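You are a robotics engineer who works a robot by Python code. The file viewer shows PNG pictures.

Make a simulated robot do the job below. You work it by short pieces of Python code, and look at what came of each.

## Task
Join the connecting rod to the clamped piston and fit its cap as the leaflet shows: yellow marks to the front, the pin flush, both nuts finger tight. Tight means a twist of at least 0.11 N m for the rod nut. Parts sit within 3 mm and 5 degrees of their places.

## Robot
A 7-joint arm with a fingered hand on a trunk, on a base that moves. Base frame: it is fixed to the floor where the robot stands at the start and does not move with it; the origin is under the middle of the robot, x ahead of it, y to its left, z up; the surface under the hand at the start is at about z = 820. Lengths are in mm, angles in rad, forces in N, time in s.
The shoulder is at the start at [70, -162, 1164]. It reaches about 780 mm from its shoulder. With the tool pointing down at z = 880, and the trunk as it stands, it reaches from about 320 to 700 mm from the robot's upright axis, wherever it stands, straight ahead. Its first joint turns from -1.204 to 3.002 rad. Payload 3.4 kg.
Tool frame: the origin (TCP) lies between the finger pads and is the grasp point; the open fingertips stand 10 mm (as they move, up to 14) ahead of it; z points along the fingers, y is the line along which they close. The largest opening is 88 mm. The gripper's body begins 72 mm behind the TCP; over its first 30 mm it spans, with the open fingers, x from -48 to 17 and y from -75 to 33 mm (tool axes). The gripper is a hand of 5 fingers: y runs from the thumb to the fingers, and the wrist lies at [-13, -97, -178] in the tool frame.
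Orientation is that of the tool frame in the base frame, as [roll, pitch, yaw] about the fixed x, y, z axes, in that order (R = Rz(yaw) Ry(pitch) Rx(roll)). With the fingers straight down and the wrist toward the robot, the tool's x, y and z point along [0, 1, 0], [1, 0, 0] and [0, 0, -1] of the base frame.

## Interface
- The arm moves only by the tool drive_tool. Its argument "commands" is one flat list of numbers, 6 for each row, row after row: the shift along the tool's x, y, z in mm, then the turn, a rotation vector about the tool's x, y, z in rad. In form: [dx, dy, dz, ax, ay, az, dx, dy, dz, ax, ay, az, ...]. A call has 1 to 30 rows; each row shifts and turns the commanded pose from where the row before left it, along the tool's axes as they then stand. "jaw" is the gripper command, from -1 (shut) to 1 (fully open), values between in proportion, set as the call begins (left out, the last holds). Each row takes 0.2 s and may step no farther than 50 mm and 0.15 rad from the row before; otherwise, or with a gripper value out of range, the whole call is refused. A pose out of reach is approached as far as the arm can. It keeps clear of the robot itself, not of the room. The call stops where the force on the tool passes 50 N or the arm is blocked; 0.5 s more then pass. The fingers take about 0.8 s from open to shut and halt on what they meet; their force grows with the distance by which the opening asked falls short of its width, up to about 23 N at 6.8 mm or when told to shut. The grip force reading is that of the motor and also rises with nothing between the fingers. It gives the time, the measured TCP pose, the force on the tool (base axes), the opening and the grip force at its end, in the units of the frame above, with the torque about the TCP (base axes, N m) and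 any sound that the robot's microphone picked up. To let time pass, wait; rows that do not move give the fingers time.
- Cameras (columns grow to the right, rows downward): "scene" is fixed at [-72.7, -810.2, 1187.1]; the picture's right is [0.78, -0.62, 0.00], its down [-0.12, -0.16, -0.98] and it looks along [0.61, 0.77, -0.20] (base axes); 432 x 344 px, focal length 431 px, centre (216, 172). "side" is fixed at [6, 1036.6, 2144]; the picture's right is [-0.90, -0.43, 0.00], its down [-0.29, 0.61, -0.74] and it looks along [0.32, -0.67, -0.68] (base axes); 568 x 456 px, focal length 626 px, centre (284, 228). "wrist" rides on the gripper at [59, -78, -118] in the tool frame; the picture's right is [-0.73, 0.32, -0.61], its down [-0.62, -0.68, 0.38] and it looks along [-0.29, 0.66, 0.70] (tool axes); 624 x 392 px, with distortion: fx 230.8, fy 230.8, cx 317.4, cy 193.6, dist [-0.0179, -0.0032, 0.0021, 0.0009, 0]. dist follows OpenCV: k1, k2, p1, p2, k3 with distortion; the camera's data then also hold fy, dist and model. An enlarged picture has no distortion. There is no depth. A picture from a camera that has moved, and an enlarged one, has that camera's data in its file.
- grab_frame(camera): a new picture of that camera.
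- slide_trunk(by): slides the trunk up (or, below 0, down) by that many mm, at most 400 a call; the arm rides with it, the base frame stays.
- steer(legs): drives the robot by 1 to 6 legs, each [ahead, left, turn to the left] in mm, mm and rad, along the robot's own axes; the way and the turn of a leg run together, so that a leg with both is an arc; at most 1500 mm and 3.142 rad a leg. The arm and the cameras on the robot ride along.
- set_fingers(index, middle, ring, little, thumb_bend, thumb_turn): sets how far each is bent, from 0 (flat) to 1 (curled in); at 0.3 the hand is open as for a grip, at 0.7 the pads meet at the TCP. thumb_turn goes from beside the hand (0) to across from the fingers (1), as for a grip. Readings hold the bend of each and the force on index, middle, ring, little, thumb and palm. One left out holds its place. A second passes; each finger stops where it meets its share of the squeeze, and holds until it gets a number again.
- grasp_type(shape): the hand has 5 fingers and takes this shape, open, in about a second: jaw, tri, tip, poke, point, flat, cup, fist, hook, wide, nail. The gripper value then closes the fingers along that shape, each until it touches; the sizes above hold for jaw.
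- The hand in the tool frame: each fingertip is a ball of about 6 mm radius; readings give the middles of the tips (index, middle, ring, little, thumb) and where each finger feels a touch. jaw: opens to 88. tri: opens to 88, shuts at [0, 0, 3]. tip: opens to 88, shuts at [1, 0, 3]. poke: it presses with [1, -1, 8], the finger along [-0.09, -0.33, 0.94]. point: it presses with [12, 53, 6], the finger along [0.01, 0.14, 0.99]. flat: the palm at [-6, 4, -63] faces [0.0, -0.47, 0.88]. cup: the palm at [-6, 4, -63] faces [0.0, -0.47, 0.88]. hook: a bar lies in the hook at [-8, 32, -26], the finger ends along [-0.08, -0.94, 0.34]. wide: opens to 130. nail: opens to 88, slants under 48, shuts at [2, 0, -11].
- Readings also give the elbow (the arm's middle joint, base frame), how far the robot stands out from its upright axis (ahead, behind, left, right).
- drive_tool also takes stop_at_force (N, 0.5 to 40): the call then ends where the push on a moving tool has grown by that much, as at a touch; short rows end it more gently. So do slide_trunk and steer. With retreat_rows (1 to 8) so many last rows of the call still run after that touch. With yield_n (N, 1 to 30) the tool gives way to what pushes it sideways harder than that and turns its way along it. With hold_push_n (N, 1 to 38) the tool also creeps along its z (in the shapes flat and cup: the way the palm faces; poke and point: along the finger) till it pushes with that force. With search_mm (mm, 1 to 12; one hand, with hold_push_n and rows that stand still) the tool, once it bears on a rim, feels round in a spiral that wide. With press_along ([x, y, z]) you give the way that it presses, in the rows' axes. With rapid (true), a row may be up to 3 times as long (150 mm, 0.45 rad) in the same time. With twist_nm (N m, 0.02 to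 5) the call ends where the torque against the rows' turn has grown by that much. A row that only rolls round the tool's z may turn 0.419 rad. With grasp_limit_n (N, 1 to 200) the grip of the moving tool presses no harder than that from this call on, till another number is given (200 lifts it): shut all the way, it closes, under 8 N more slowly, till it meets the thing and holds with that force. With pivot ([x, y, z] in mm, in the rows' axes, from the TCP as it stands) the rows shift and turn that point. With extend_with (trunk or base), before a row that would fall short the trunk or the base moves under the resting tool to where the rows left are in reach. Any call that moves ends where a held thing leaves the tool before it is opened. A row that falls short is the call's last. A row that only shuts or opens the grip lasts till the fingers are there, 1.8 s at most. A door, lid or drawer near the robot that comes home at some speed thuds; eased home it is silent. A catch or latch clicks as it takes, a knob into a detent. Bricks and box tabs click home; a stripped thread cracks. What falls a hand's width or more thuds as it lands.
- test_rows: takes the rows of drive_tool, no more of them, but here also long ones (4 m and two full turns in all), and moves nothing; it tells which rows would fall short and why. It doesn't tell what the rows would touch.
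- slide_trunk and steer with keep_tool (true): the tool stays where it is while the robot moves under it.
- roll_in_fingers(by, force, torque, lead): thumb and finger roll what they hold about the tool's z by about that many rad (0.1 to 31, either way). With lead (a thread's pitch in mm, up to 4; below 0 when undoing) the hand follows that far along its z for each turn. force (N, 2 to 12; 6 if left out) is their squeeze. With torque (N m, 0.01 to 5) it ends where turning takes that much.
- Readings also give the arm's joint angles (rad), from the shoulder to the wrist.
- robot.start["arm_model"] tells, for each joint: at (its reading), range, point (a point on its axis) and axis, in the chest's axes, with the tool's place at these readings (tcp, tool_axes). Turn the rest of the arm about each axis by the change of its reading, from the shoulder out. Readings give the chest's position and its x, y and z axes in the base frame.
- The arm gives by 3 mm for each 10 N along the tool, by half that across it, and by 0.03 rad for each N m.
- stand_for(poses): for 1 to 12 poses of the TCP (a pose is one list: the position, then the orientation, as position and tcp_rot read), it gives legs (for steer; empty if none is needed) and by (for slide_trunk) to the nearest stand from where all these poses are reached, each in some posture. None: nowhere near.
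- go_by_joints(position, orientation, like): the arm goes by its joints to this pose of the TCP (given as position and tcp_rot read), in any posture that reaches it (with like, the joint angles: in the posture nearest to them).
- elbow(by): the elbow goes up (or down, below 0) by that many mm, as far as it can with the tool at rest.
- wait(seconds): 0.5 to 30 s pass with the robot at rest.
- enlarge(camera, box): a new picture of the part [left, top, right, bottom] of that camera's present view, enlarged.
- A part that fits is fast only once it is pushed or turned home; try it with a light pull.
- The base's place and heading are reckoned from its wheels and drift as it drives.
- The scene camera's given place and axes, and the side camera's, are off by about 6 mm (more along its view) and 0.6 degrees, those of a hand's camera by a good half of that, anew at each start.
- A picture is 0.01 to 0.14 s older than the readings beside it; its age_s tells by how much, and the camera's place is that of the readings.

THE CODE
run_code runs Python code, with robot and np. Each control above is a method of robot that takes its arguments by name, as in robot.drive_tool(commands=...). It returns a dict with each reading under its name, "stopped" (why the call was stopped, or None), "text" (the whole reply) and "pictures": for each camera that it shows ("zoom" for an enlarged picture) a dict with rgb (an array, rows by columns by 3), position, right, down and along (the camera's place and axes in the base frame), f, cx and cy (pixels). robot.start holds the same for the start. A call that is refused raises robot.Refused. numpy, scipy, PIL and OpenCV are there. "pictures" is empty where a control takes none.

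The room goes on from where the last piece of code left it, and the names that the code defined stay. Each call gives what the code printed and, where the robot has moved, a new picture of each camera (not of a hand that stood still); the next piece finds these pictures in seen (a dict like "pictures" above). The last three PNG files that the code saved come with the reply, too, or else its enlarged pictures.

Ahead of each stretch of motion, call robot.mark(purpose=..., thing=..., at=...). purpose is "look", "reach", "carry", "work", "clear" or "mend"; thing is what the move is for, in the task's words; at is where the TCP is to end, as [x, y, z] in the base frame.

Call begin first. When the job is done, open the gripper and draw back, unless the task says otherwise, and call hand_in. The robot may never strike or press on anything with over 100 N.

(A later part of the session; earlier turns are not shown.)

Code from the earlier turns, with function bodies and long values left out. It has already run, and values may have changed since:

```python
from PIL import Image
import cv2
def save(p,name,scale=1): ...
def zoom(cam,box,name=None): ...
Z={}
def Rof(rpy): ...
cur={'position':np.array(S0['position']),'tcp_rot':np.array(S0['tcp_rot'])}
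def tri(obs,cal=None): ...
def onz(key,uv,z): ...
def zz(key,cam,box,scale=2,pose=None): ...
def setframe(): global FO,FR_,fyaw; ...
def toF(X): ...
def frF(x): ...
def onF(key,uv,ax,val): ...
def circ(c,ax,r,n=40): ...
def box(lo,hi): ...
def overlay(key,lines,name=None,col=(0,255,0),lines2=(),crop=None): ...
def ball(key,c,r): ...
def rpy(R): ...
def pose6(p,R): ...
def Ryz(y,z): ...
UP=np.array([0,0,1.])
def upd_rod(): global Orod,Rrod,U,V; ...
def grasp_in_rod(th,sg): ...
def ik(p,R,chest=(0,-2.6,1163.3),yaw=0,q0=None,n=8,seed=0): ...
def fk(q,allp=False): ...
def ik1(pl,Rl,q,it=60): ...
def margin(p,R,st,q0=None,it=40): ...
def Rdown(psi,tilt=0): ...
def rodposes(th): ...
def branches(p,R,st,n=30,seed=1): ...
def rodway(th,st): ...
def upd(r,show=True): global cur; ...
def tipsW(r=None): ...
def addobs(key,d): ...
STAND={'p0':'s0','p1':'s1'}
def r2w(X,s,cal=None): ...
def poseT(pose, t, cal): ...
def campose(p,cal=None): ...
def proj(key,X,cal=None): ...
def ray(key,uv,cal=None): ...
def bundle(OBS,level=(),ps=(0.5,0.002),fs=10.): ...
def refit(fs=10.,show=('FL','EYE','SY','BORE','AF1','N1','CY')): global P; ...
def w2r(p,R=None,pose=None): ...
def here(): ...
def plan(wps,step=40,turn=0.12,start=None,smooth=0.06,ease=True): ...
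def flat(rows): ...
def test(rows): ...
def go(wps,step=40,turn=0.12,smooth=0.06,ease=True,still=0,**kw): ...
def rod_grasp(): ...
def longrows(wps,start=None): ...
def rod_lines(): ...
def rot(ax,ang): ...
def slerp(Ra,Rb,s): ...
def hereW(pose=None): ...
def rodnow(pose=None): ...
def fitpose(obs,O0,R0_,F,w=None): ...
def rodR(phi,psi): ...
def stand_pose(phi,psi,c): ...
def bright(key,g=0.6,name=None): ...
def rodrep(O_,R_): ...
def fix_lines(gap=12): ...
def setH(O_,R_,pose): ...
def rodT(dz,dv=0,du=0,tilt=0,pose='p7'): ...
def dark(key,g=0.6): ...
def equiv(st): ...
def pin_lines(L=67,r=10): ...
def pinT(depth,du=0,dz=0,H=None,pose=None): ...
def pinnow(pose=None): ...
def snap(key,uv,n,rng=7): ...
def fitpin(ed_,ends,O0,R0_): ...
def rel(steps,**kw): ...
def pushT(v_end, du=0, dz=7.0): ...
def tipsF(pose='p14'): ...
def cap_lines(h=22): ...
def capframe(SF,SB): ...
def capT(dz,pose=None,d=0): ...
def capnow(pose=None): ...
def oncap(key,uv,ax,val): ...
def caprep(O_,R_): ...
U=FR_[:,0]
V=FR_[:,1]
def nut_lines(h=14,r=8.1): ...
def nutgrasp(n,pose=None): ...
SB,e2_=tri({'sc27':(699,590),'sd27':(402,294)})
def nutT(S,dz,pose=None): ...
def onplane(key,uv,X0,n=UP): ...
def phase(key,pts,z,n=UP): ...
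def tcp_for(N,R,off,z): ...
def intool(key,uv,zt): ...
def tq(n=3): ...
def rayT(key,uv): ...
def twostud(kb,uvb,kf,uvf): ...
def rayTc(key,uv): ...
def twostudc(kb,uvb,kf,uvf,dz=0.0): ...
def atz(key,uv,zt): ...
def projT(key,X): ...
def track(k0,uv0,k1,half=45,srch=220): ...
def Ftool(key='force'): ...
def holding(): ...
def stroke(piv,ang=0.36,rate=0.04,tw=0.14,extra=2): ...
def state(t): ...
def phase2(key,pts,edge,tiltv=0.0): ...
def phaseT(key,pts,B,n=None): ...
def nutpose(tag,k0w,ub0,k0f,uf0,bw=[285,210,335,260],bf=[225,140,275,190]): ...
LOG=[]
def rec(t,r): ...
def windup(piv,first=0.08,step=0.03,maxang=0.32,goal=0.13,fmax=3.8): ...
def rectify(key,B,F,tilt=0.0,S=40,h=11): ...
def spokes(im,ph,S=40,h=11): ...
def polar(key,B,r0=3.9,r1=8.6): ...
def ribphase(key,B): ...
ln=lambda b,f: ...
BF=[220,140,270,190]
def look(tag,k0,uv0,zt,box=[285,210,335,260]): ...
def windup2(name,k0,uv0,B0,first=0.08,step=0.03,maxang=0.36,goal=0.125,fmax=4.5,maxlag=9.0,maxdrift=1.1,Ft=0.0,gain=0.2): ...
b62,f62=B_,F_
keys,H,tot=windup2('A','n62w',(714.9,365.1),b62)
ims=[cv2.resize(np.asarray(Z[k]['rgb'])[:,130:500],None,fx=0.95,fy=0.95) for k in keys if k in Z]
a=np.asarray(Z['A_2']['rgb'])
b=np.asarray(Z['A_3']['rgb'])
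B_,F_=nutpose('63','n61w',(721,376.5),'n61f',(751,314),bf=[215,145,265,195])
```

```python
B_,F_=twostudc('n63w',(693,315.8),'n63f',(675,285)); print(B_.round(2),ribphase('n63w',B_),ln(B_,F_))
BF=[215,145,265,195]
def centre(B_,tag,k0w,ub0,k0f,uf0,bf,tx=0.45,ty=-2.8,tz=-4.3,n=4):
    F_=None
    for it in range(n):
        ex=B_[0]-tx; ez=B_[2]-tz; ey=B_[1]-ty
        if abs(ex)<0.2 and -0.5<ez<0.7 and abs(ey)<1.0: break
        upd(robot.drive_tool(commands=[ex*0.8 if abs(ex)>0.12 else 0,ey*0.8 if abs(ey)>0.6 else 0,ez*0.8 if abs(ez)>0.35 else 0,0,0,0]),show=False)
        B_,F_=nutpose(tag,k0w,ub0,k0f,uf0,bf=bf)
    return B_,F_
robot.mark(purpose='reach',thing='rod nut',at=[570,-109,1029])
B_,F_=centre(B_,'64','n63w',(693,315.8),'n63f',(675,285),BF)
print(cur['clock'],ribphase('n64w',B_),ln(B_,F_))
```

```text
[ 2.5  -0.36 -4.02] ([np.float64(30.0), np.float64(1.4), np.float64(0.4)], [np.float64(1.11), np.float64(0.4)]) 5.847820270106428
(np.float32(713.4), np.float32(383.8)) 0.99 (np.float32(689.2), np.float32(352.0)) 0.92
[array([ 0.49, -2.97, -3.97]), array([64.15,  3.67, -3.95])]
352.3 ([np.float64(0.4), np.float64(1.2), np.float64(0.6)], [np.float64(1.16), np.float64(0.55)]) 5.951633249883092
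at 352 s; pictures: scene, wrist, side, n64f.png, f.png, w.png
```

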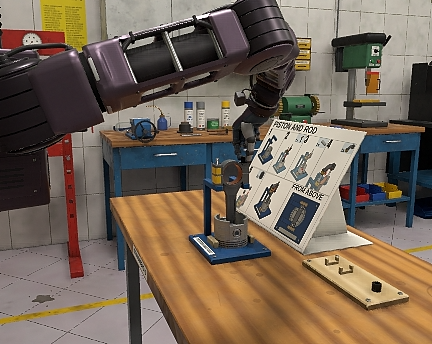

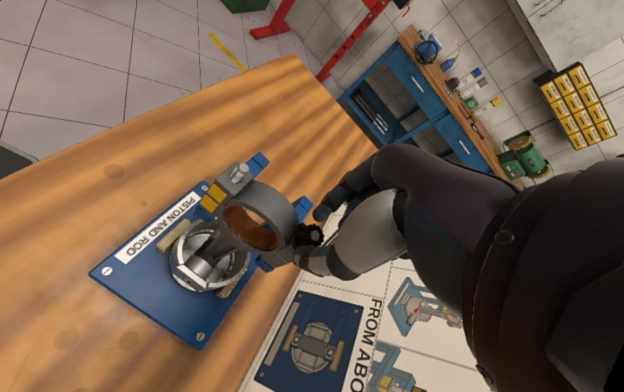

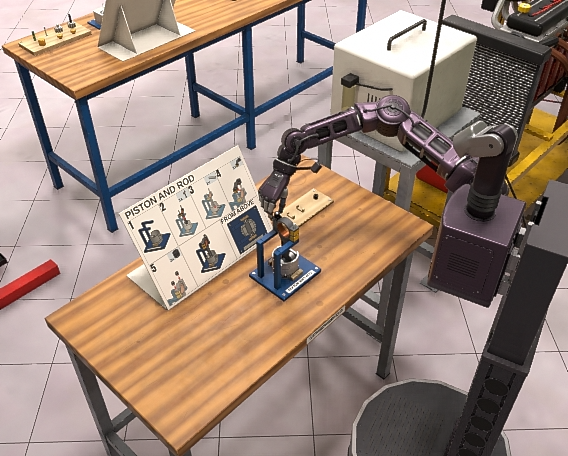

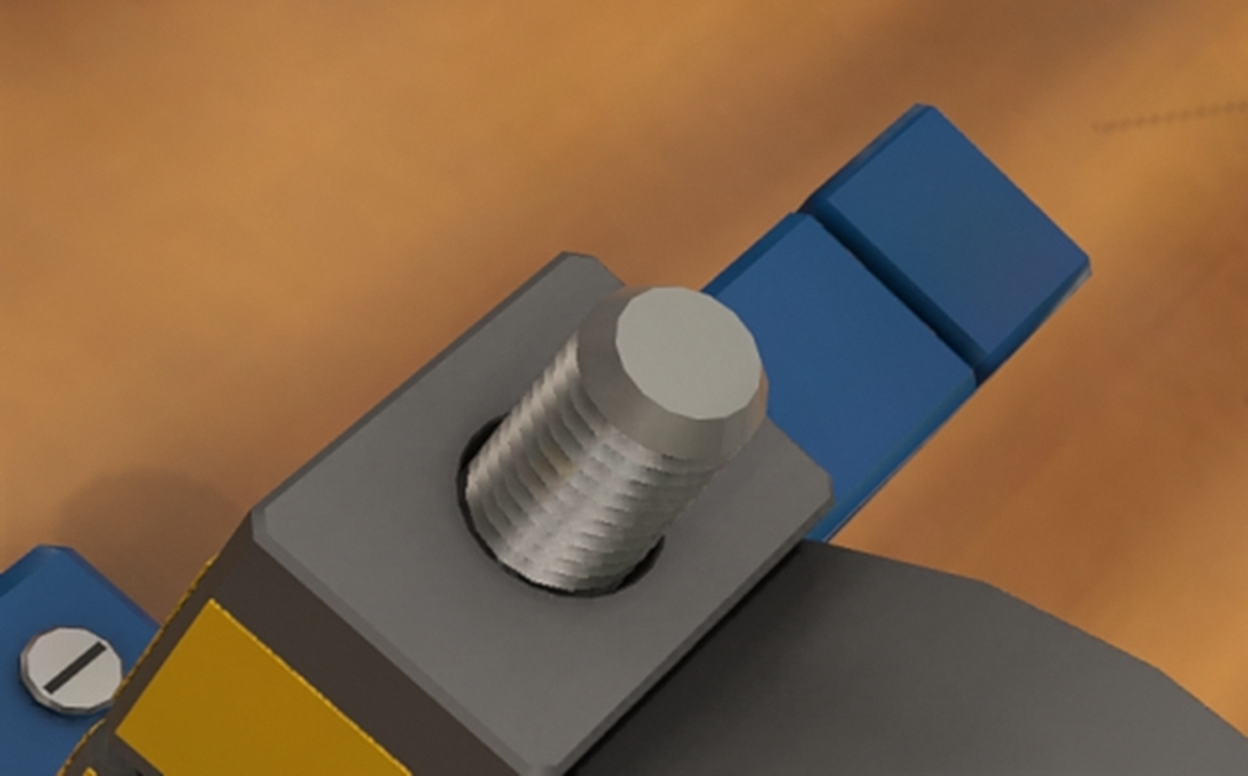

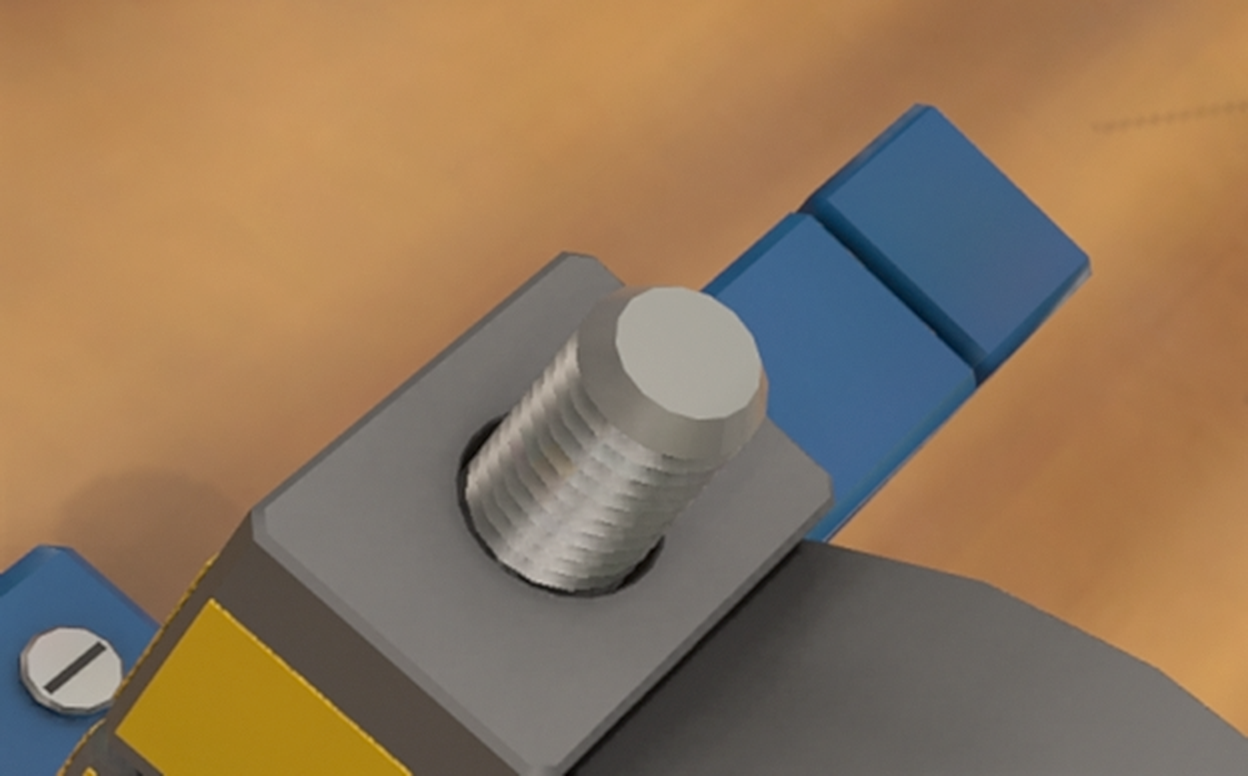

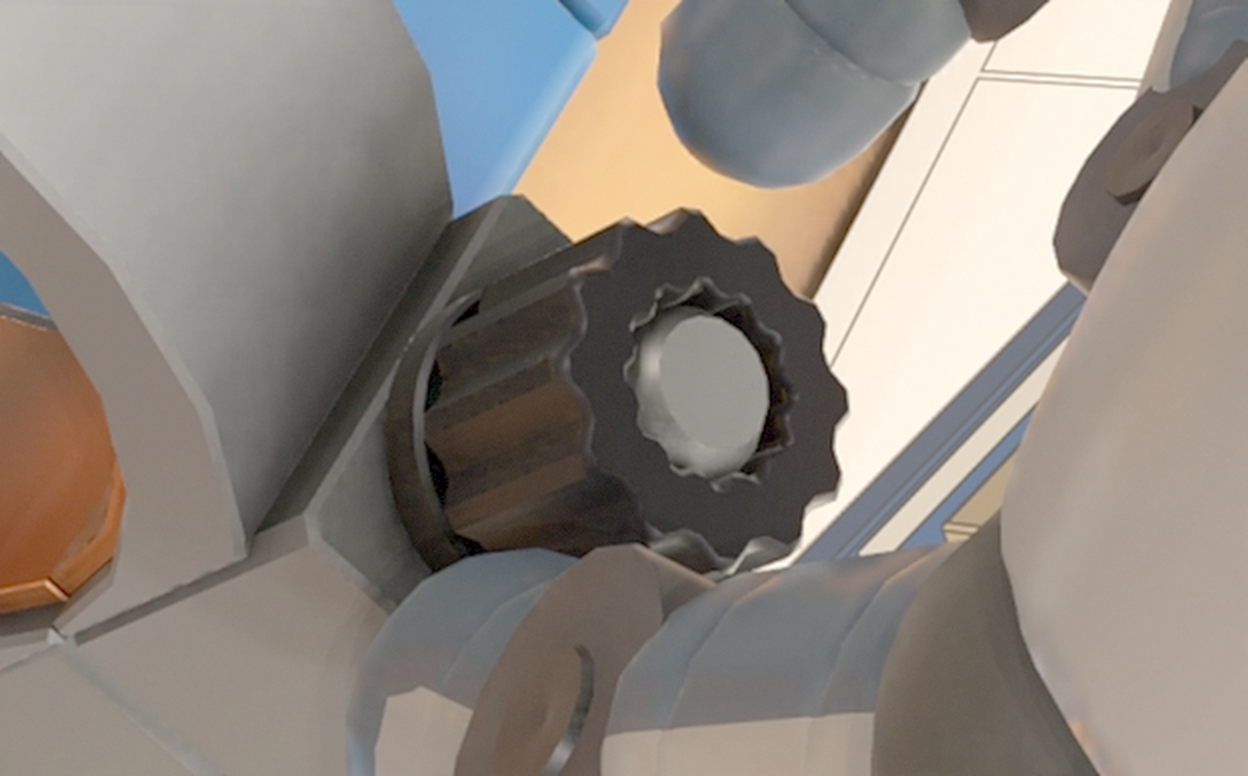

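```python
def windup2(name,k0,uv0,B0,first=0.06,step=0.027,maxang=0.36,goal=0.125,fmax=4.5,maxlag=10.2,lo=-1.3,hi=0.8,Ft=0.0,gain=0.3,py=3.5):
    piv=[B0[0],B0[1]+py,0]; keys=[]; H=[]
    def obs(t,r):
        upd(r,show=False); tag='%s_%d'%(name,len(keys)); keys.append(tag)
        if not holding(): state(t); return None
        B,ph,q,uv=look(tag,k0,uv0,B0[2]); F=Ftool('force'); H.append((t,cur['wrist_torque'][2],F,B,ph))
        lag=(H[0][4]-ph+10)%30-10
        th,_=track(k0,(560,690),tag,half=40)
        print('%-10s t%.1f Tz %.2f F %s nut %s lag %.1f q%.2f ff %.1f %.1f'%(t,cur['clock'],cur['wrist_torque'][2],F,B[:2].round(2),lag,q,cur['finger forces'][0],cur['finger forces'][4]),'thumb',atz(tag,th,-11)[:2].round(1),cur['fingertips'][4])
        return lag<maxlag and lo<B[0]-H[0][3][0]<hi and abs(F[0])<fmax
    ok=obs('closed',robot.drive_tool(commands=[0,0,0,0,0,0]*3,jaw=-1,grasp_limit_n=200)); tot=0
    while ok and tot<maxang:
        a=first if tot==0 else step; n=int(np.ceil(a/0.031))
        Fx=np.mean([h[2][0] for h in H[-2:]]); dx=float(np.clip(gain*(Fx+Ft),-0.6,0.6))
        ok=obs('turn %.2f'%(tot+a),robot.drive_tool(commands=[dx/n,0,0,0,0,a/n]*n,pivot=piv)); tot+=a
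        if len(H)>3 and np.mean([h[1] for h in H[-3:]])>=goal: print('REACHED'); break
    tz=[]
    if holding() and abs(Ftool('force')[0])<3 and H[-1][1]>0.085:
        for i in range(4):
            upd(robot.wait(seconds=0.5),show=False); tz.append(cur['wrist_torque'][2])
            if not holding() or abs(Ftool('force')[0])>4: break
        print('held',tz,Ftool('mean force'))
    if holding():
        upd(robot.drive_tool(commands=[0,0,-0.05,0,0,0]*3,jaw=-0.47,stop_at_force=10),show=False); state('opened')
    else: print('LOST')
    ims=[cv2.resize(np.asarray(Z[k]['rgb'])[:,130:500],None,fx=0.95,fy=0.95) for k in keys if k in Z]
    while len(ims)%4: ims.append(ims[0]*0)
    Image.fromarray(np.vstack([np.hstack(ims[i:i+4]) for i in range(0,len(ims),4)])).save('seq.png')
    return keys,H,tot
robot.mark(purpose='work',thing='rod nut',at=[570,-109,1029])
b64,f64=B_,F_
keys,H,tot=windup2('B','n64w',(713.4,383.8),b64)
```

```text
closed     t354.2 Tz 0.06 F [ 1.5 -0.  -0.6] nut [-0.01 -2.31] lag 0.0 q0.96 ff 22.2 21.8 thumb [  4.2 -17.5] [-1.1, -14.3, 2.2]
turn 0.06  t354.9 Tz -0.01 F [-0.9 -0.  -0.4] nut [-0.66 -2.62] lag 1.0 q0.97 ff 22.0 21.9 thumb [  3.4 -18.1] [-1.9, -14.3, 1.7]
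turn 0.09  t355.5 Tz 0.06 F [-1.1  0.6  0.2] nut [-0.78 -2.26] lag 0.6 q0.97 ff 22.1 22.3 thumb [  3.5 -17.7] [-1.9, -14.3, 1.7]
turn 0.11  t356.2 Tz 0.09 F [-1.9 -0.9 -0. ] nut [-0.57 -2.42] lag 1.2 q0.98 ff 22.5 23.2 thumb [  3.7 -18. ] [-2.1, -14.9, 1.9]
turn 0.14  t356.7 Tz 0.12 F [-1.6 -0.8  0.1] nut [-0.13 -3.  ] lag 2.9 q0.97 ff 22.2 23.7 thumb [  4.1 -18.3] [-2.1, -14.9, 1.9]
turn 0.17  t357.2 Tz 0.05 F [-4.8  0.1  0.4] nut [ 2.61 -3.13] lag 0.6 q0.97 ff 20.1 21.0 thumb [  5.5 -18.3] [1.1, -14.7, 1.5]
opened clk 359.5 stop None Tz -0.03 Ft [ 0.5 -0.4 -0.2] yaw 2.766 ff 0.0 0.0 tips [-0.1, 18.4, 2.7] [-0.7, -18.3, 2.7] touch None None
at 360 s; pictures: scene, wrist, side, seq.png
```

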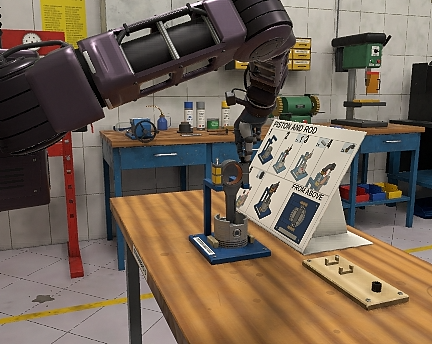

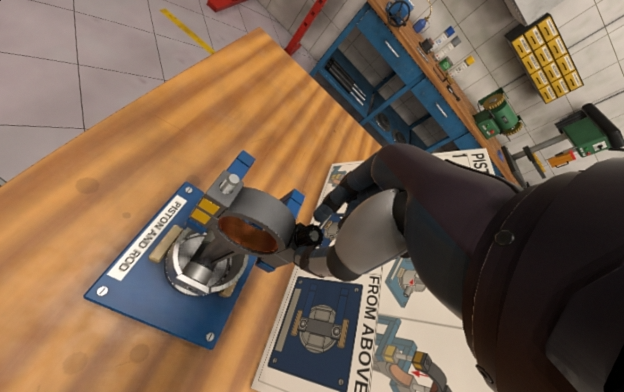

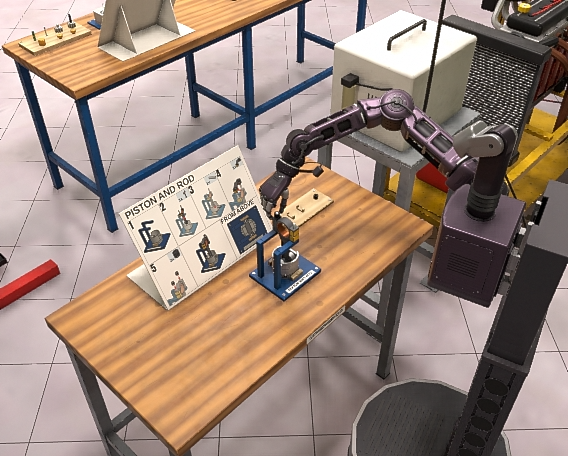

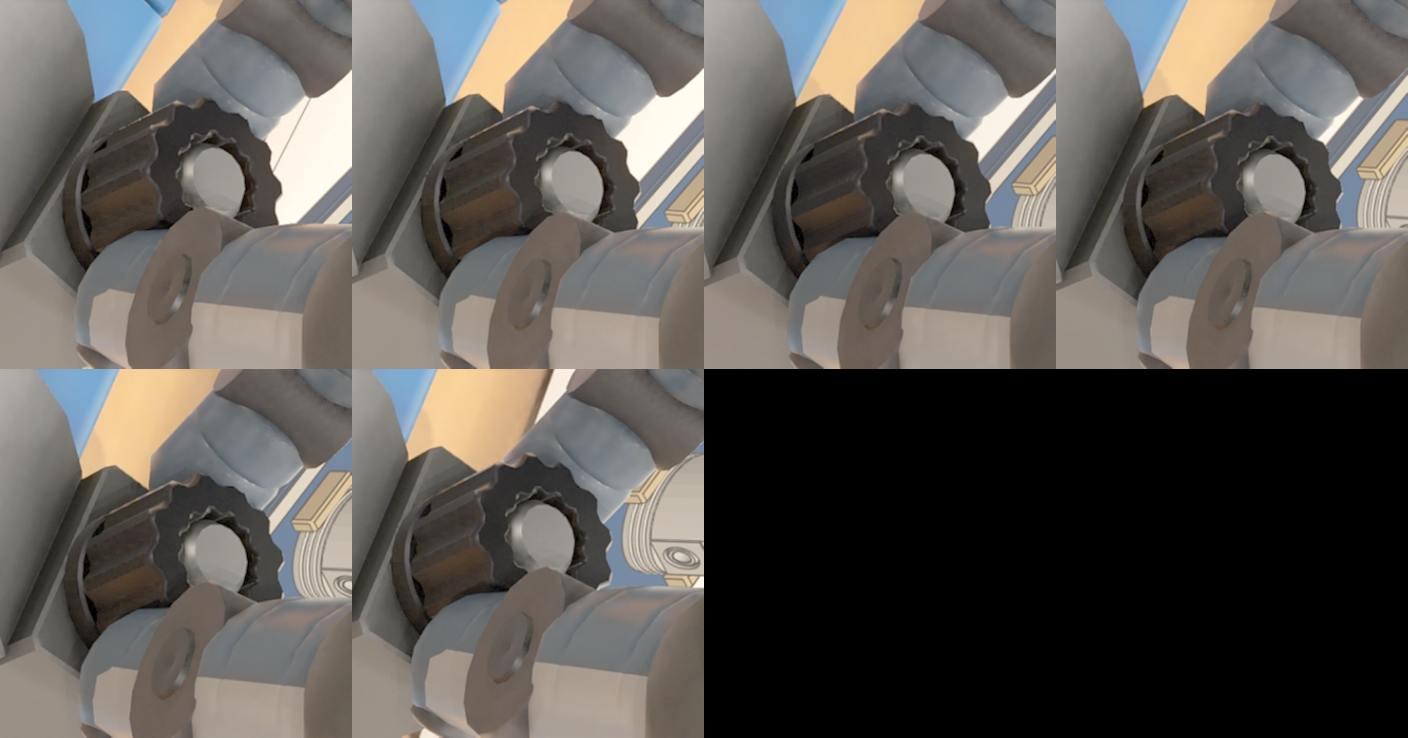

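```python
import inspect
print(here())
```

```text
(array([ 570.7, -109. , 1029.4]), array([[-0.93 ,  0.367,  0.002],
       [ 0.367,  0.93 ,  0.001],
       [-0.001,  0.002, -1.   ]]))
at 360 s; pictures: none, as the robot has not moved
```

```python
STAND['p65']='s2'
zz('n65w','wrist',[285,210,335,260],2,pose='p65'); zz('n65f','wrist',[195,150,255,210],2,pose='p65')
dark('n65w',0.5); dark('n65f',0.8)
print(track('n64w',(713.4,383.8),'n65w',half=40))
zz('n65s','scene',[205,140,262,195],3,pose='p65')
save(Z['n65w'],'w.png',2); save(Z['n65f'],'f.png',2); save(Z['n65s'],'s.png',3)
```

```text
((np.float32(702.5), np.float32(386.6)), 0.97)
at 360 s; pictures: w.png, f.png, s.png
```

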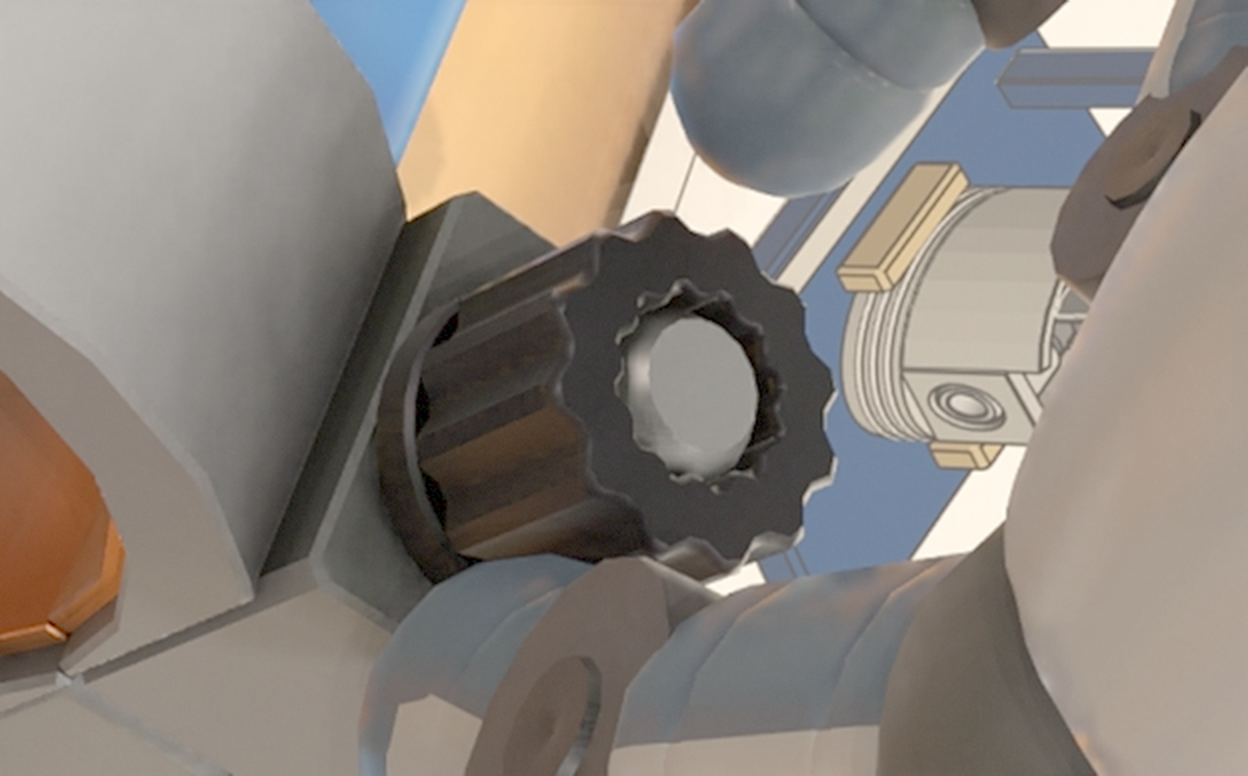

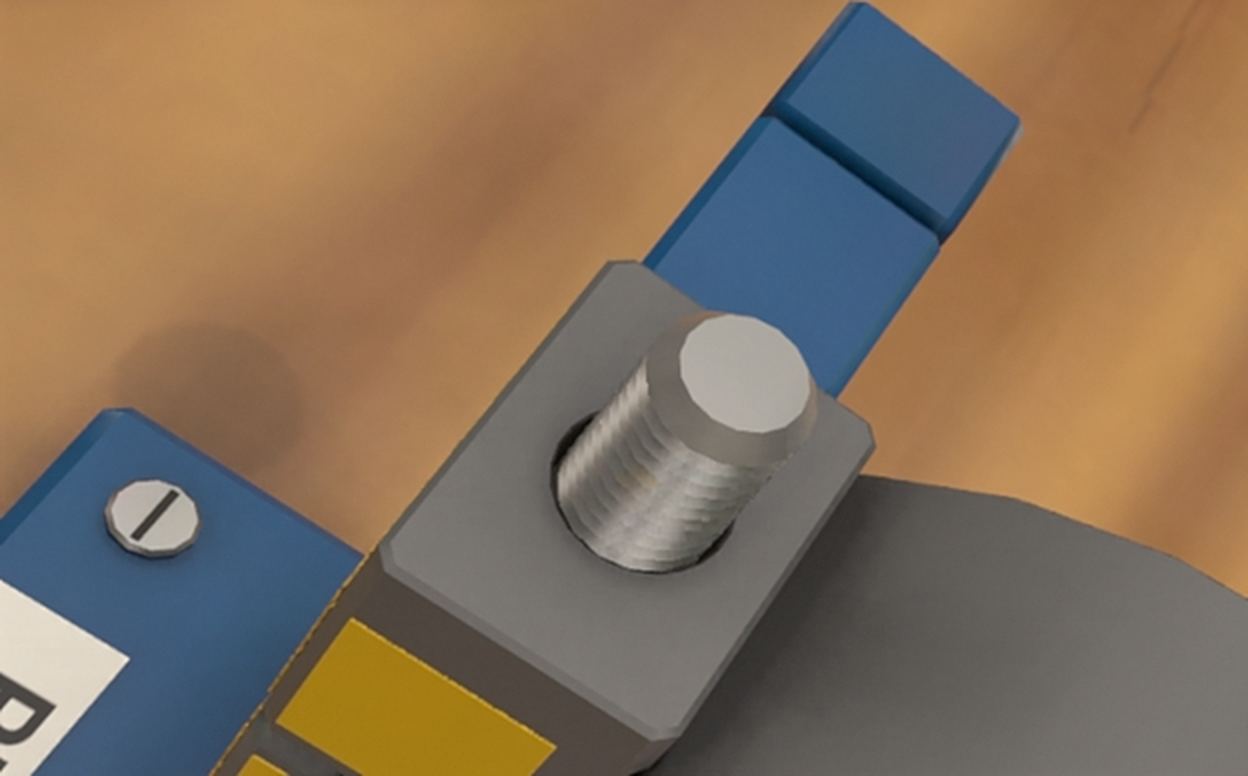

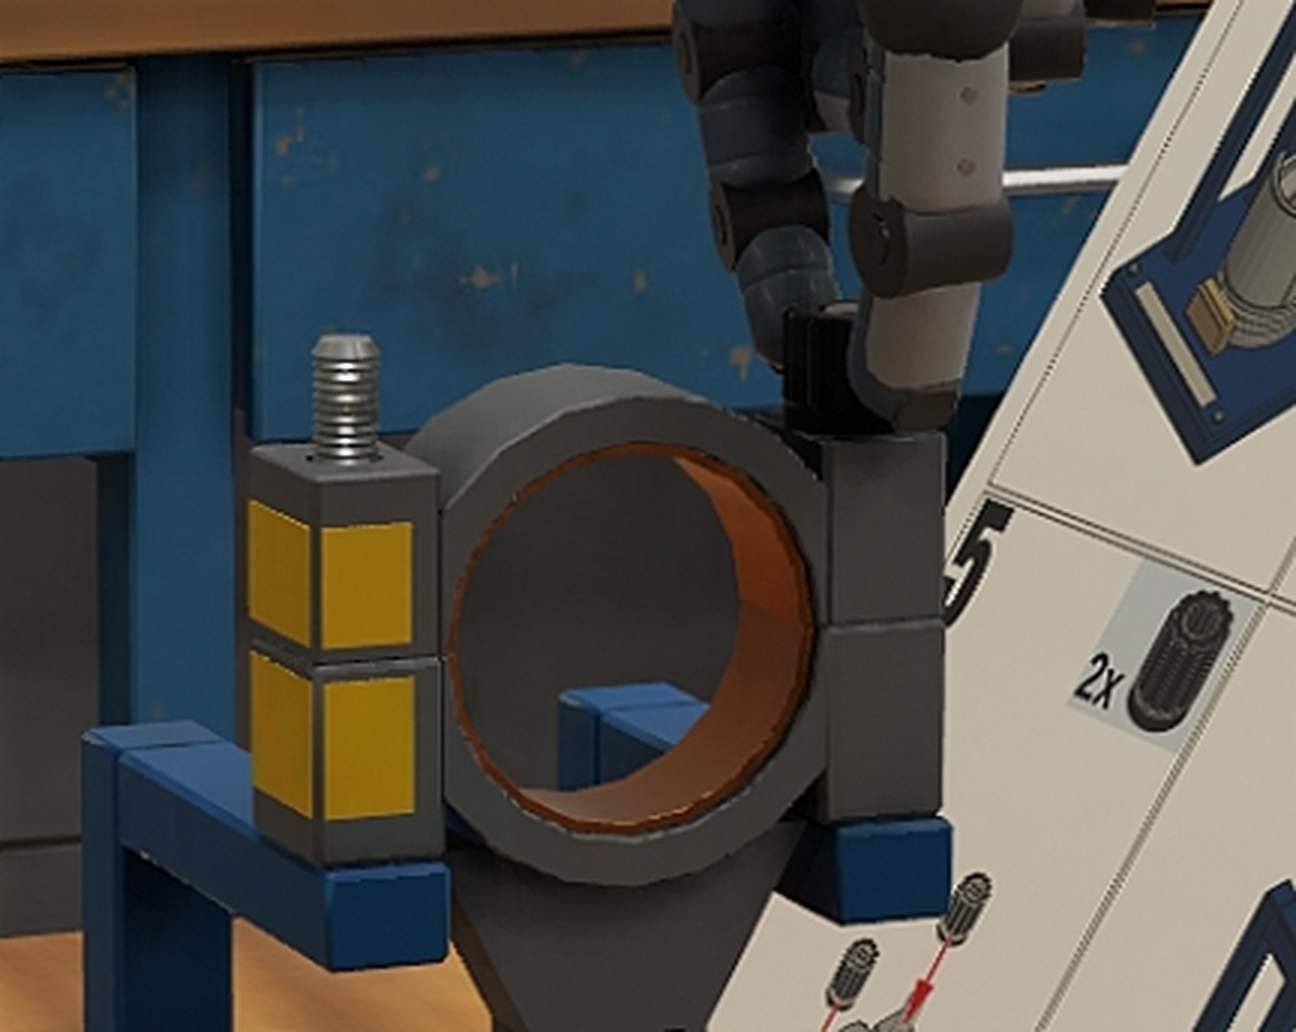

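```python
B65,F65=twostudc('n65w',(702.5,386.6),'n65f',(745.5,373.5)); print(B65,F65)
print(ribphase('n65w',B65), ln(B65,F65), (ribphase('n65w',B65)[0][2]-ln(B65,F65))%30)
B64,F64=twostudc('n64w',(713.4,383.8),'n64f',(689.2,352)); print(B64,F64)
print(ribphase('n64w',B64), ln(B64,F64), (ribphase('n64w',B64)[0][2]-ln(B64,F64))%30)
B58,F58=twostudc('n58w',(684.5,391.6),'n58f',(627,393)); print(B58,F58)
print(ribphase('n58w',B58), ln(B58,F58), (ribphase('n58w',B58)[0][2]-ln(B58,F58))%30)
ims=[]
for k,B,F in (('n58w',B58,F58),('n64w',B64,F64),('n65w',B65,F65)):
    ph=(ribphase(k,B)[0][2]-ln(B,F))%30
    ims.append(cv2.resize(rectify(k,B,F),None,fx=0.55,fy=0.55))
Image.fromarray(np.hstack(ims)).save('r.png')
for k,B,F in (('n58w',B58,F58),('n64w',B64,F64),('n65w',B65,F65)):
    p,R=Z[k]['tcp']; d=R@(F-B); print(k, np.degrees(np.arctan2(d@V,-(d@U))), toF(p+R@B).round(1), toF(p+R@F).round(1))
```

```text
[ 0.142 -2.636 -3.182] [64.019 -6.611 -3.252]
([np.float64(23.0), np.float64(21.2), np.float64(22.2)], [np.float64(1.07), np.float64(0.87)]) -3.560903423958736 25.760903423958734
[ 0.495 -2.965 -3.975] [64.15   3.671 -3.951]
([np.float64(0.4), np.float64(1.2), np.float64(0.6)], [np.float64(1.16), np.float64(0.55)]) 5.951636836249413 24.648363163750588
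[ 0.906 -3.654 -3.158] [64.9   -4.513 -3.477]
([np.float64(25.5), np.float64(28.0), np.float64(26.1)], [np.float64(0.86), np.float64(0.26)]) -0.7698625889646741 26.869862588964676
n58w -2.289347349147915 [  37.8   -7.6 1033. ] [ -26.1  -10.1 1033. ]
n64w -0.09464119524790143 [  37.2   -6.1 1032.7] [ -26.8   -6.2 1032.7]
n65w 0.01837773979944966 [  38.    -5.3 1032.6] [ -26.    -5.2 1032.6]
at 360 s; pictures: r.png
```

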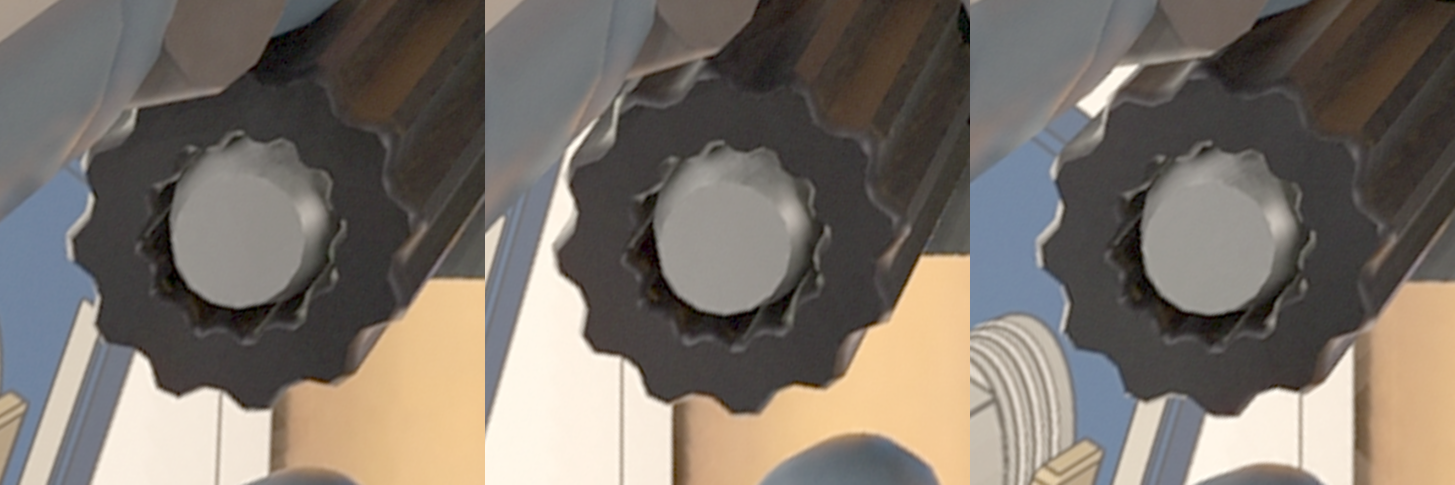

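```python
for h in H: print(h)
print(type(LOG), len(LOG))
for l_ in LOG[:14]:
    print(l_ if not isinstance(l_,dict) else {k:l_.get(k) for k in('clock','tcp_rot','force','wrist_torque','finger forces','fingertips','touch','bend')})
ims=[cv2.resize(np.asarray(Z[k]['rgb'])[:,130:500],None,fx=1.2,fy=1.2) for k in ['B_0','B_1','B_2','B_3','B_4','B_5']]
Image.fromarray(np.vstack([np.hstack(ims[i:i+3]) for i in (0,3)])).save('seq.png')
print(robot.start.keys())
```

```text
, 'chest position': [14.6, -101.8, 1159.5], 'chest axes': [[0.9987, -0.0519, -0.0018], [0.0519, 0.9987, 0.0016], [0.0017, -0.0017, 1.0]]}, None)
('turn 0.26', {'stopped': None, 'text': "clock: 326.2\nposition: [569.4, -109.2, 1027.9]\ntcp_rot: [-3.136, 0.009, 2.916]\nforce: [2.1, -2.7, 0.3]\nwrist_torque: [0.03, -0.02, 0.1]\ngripper_width: 9.1\nfinger_force: 23.0\nshape: tip\nbend: [0.68, 1.0, 1.0, 1.0, 0.63, 1.0]\nfinger forces: [21.1, 0.0, 0.0, 0.0, 22.8, 0.0]\nfingertips: [[1.8, 7.8, 2.8], [-6.8, -1.6, -48.4], [-21.1, -3.8, -55.5], [-30.8, -5.4, -58.9], [-0.2, -14.2, 2.0]]\ntouch: [[-0.6, 6.6, 2.5], -, -, -, [1.0, -11.5, 1.9]]\njoint angles: [1.937, 0.349, -2.063, 1.299, -0.681, 0.833, 2.334]\nelbow: [354.8, -361.1, 1254.3]\njoints allow a turn about the tool's z of: [0.524, -0.524]\ntrunk travel left (down, up): [-647.0, 293.0]\nrobot x, y, heading: [9.6, -99.9, -0.051]\nstands out: [611.0, 261.0, 261.0, 322.0]\nchest position: [14.6, -101.8, 1159.4]\nchest axes: [[0.9987, -0.0519, -0.0018], [0.0519, 0.9987, 0.0016], [0.0017, -0.0017, 1.0]]", 'clock': 326.2, 'position': [569.4, -109.2, 1027.9], 'tcp_rot': [-3.136, 0.009, 2.916], 'force': [2.1, -2.7, 0.3], 'wrist_torque': [0.03, -0.02, 0.1], 'gripper_width': 9.1, 'finger_force': 23.0, 'shape': 'tip', 'bend': [0.68, 1.0, 1.0, 1.0, 0.63, 1.0], 'finger forces':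 [21.1, 0.0, 0.0, 0.0, 22.8, 0.0], 'fingertips': [[1.8, 7.8, 2.8], [-6.8, -1.6, -48.4], [-21.1, -3.8, -55.5], [-30.8, -5.4, -58.9], [-0.2, -14.2, 2.0]], 'touch': [[-0.6, 6.6, 2.5], None, None, None, [1.0, -11.5, 1.9]], 'joint angles': [1.937, 0.349, -2.063, 1.299, -0.681, 0.833, 2.334], 'elbow': [354.8, -361.1, 1254.3], "joints allow a turn about the tool's z of": [0.524, -0.524], 'trunk travel left (down, up)': [-647.0, 293.0], 'robot x, y, heading': [9.6, -99.9, -0.051], 'stands out': [611.0, 261.0, 261.0, 322.0], 'chest position': [14.6, -101.8, 1159.4], 'chest axes': [[0.9987, -0.0519, -0.0018], [0.0519, 0.9987, 0.0016], [0.0017, -0.0017, 1.0]]}, None)
('turn 0.29', {'stopped': None, 'text': "clock: 326.8\nposition: [569.9, -108.6, 1027.8]\ntcp_rot: [-3.137, 0.007, 2.892]\nforce: [1.1, -1.2, -0.3]\nwrist_torque: [-0.07, -0.02, 0.1]\ngripper_width: 9.1\nfinger_force: 23.3\nshape: tip\nbend: [0.68, 1.0, 1.0, 1.0, 0.63, 1.0]\nfinger forces: [21.3, 0.1, 0.1, 0.0, 23.1, 0.1]\nfingertips: [[1.8, 7.8, 2.8], [-6.8, -1.6, -48.4], [-21.1, -3.8, -55.5], [-30.8, -5.4, -58.9], [-0.2, -14.2, 2.0]]\ntouch: [[0.2, 5.4, 3.8], -, -, -, [0.0, -10.6, 2.2]]\njoint angles: [1.944, 0.347, -2.073, 1.309, -0.684, 0.813, 2.361]\nelbow: [353.2, -360.7, 1257.4]\njoints allow a turn about the tool's z of: [0.524, -0.524]\ntrunk travel left (down, up): [-647.0, 293.0]\nrobot x, y, heading: [9.6, -99.9, -0.051]\nstands out: [612.0, 261.0, 261.0, 322.0]\nchest position: [14.4, -101.9, 1159.4]\nchest axes: [[0.9987, -0.0519, -0.0016], [0.0519, 0.9987, 0.0016], [0.0016, -0.0017, 1.0]]", 'clock': 326.8, 'position': [569.9, -108.6, 1027.8], 'tcp_rot': [-3.137, 0.007, 2.892], 'force': [1.1, -1.2, -0.3], 'wrist_torque': [-0.07, -0.02, 0.1], 'gripper_width': 9.1, 'finger_force': 23.3, 'shape': 'tip', 'bend':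 [0.68, 1.0, 1.0, 1.0, 0.63, 1.0], 'finger forces': [21.3, 0.1, 0.1, 0.0, 23.1, 0.1], 'fingertips': [[1.8, 7.8, 2.8], [-6.8, -1.6, -48.4], [-21.1, -3.8, -55.5], [-30.8, -5.4, -58.9], [-0.2, -14.2, 2.0]], 'touch': [[0.2, 5.4, 3.8], None, None, None, [0.0, -10.6, 2.2]], 'joint angles': [1.944, 0.347, -2.073, 1.309, -0.684, 0.813, 2.361], 'elbow': [353.2, -360.7, 1257.4], "joints allow a turn about the tool's z of": [0.524, -0.524], 'trunk travel left (down, up)': [-647.0, 293.0], 'robot x, y, heading': [9.6, -99.9, -0.051], 'stands out': [612.0, 261.0, 261.0, 322.0], 'chest position': [14.4, -101.9, 1159.4], 'chest axes': [[0.9987, -0.0519, -0.0016], [0.0519, 0.9987, 0.0016], [0.0016, -0.0017, 1.0]]}, None)
('turn 0.32', {'stopped': None, 'text': "clock: 327.7\nposition: [568.7, -104.4, 1029.8]\ntcp_rot: [-3.139, 0.002, 2.856]\nforce: [-1.6, 4.7, -0.7]\nwrist_torque: [-0.01, 0.02, -0.02]\ngripper_width: 8.4\nfinger_force: 22.8\nshape: tip\nbend: [0.75, 1.0, 1.0, 1.0, 0.75, 0.96]\nfinger forces: [6.5, 0.0, 0.0, 0.0, 0.0, 0.0]\nfingertips: [[2.7, -4.6, -3.2], [-6.8, -1.6, -48.4], [-21.0, -2.6, -55.0], [-30.1, -5.0, -60.3], [11.4, 9.1, -7.3]]\ntouch: [[1.1, -3.7, -0.7], -, -, -, -]\njoint angles: [1.958, 0.351, -2.089, 1.332, -0.686, 0.782, 2.403]\nelbow: [351.8, -361.6, 1261.7]\njoints allow a turn about the tool's z of: [0.524, -0.698]\ntrunk travel left (down, up): [-647.0, 293.0]\nrobot x, y, heading: [9.5, -99.8, -0.049]\nstands out: [611.0, 261.0, 261.0, 320.0]\nchest position: [12.6, -99.6, 1161.3]\nchest axes: [[0.9987, -0.0511, -0.0009], [0.0511, 0.9987, -0.0007], [0.0009, 0.0006, 1.0]]", 'clock': 327.7, 'position': [568.7, -104.4, 1029.8], 'tcp_rot': [-3.139, 0.002, 2.856], 'force': [-1.6, 4.7, -0.7], 'wrist_torque': [-0.01, 0.02, -0.02], 'gripper_width': 8.4, 'finger_force':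 22.8, 'shape': 'tip', 'bend': [0.75, 1.0, 1.0, 1.0, 0.75, 0.96], 'finger forces': [6.5, 0.0, 0.0, 0.0, 0.0, 0.0], 'fingertips': [[2.7, -4.6, -3.2], [-6.8, -1.6, -48.4], [-21.0, -2.6, -55.0], [-30.1, -5.0, -60.3], [11.4, 9.1, -7.3]], 'touch': [[1.1, -3.7, -0.7], None, None, None, None], 'joint angles': [1.958, 0.351, -2.089, 1.332, -0.686, 0.782, 2.403], 'elbow': [351.8, -361.6, 1261.7], "joints allow a turn about the tool's z of": [0.524, -0.698], 'trunk travel left (down, up)': [-647.0, 293.0], 'robot x, y, heading': [9.5, -99.8, -0.049], 'stands out': [611.0, 261.0, 261.0, 320.0], 'chest position': [12.6, -99.6, 1161.3], 'chest axes': [[0.9987, -0.0511, -0.0009], [0.0511, 0.9987, -0.0007], [0.0009, 0.0006, 1.0]]}, None)
('lifted', {'stopped': 'stopped in row 1: the held thing left the tool; the commanded pose is now the measured one', 'text': "clock: 328.5\nposition: [568.8, -105.0, 1030.0]\ntcp_rot: [-3.14, 0.005, 2.855]\nforce: [0.7, 2.8, -0.2]\nwrist_torque: [-0.01, 0.01, 0.0]\ngripper_width: 11.0\nfinger_force: 23.4\nshape: tip\nbend: [0.75, 1.0, 1.0, 1.0, 0.83, 1.0]\nfinger forces: [0.0, 0.0, 0.1, 0.0, 0.0, 0.0]\nfingertips: [[2.6, -4.9, -2.2], [-6.8, -1.6, -48.4], [-21.0, -2.6, -55.0], [-30.1, -5.0, -60.3], [11.7, 9.1, -5.5]]\njoint angles: [1.962, 0.347, -2.091, 1.332, -0.688, 0.778, 2.41]\nelbow: [351.5, -364.1, 1259.7]\njoints allow a turn about the tool's z of: [0.524, -0.698]\ntrunk travel left (down, up): [-647.0, 293.0]\nrobot x, y, heading: [9.6, -99.9, -0.051]\nstands out: [611.0, 261.0, 261.0, 321.0]\nchest position: [13.1, -100.3, 1161.2]\nchest axes: [[0.9986, -0.0521, -0.0011], [0.0521, 0.9986, 0.0005], [0.0011, -0.0006, 1.0]]\nstopped in row 1: the held thing left the tool; the commanded pose is now the measured one", 'clock': 328.5, 'position': [568.8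, -105.0, 1030.0], 'tcp_rot': [-3.14, 0.005, 2.855], 'force': [0.7, 2.8, -0.2], 'wrist_torque': [-0.01, 0.01, 0.0], 'gripper_width': 11.0, 'finger_force': 23.4, 'shape': 'tip', 'bend': [0.75, 1.0, 1.0, 1.0, 0.83, 1.0], 'finger forces': [0.0, 0.0, 0.1, 0.0, 0.0, 0.0], 'fingertips': [[2.6, -4.9, -2.2], [-6.8, -1.6, -48.4], [-21.0, -2.6, -55.0], [-30.1, -5.0, -60.3], [11.7, 9.1, -5.5]], 'joint angles': [1.962, 0.347, -2.091, 1.332, -0.688, 0.778, 2.41], 'elbow': [351.5, -364.1, 1259.7], "joints allow a turn about the tool's z of": [0.524, -0.698], 'trunk travel left (down, up)': [-647.0, 293.0], 'robot x, y, heading': [9.6, -99.9, -0.051], 'stands out': [611.0, 261.0, 261.0, 321.0], 'chest position': [13.1, -100.3, 1161.2], 'chest axes': [[0.9986, -0.0521, -0.0011], [0.0521, 0.9986, 0.0005], [0.0011, -0.0006, 1.0]], 'stopped in row 1': 'the held thing left the tool; the commanded pose is now the measured one'}, None)
dict_keys(['stopped', 'text', 'clock', 'position', 'tcp_rot', 'force', 'wrist_torque', 'gripper_width', 'finger_force', 'shape', 'bend', 'finger forces', 'fingertips', 'joint angles', 'elbow', 'trunk travel left (down, up)', 'robot x, y, heading', 'stands out', 'chest position', 'chest axes', 'pictures', 'arm_model'])
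at 360 s; pictures: seq.png
```

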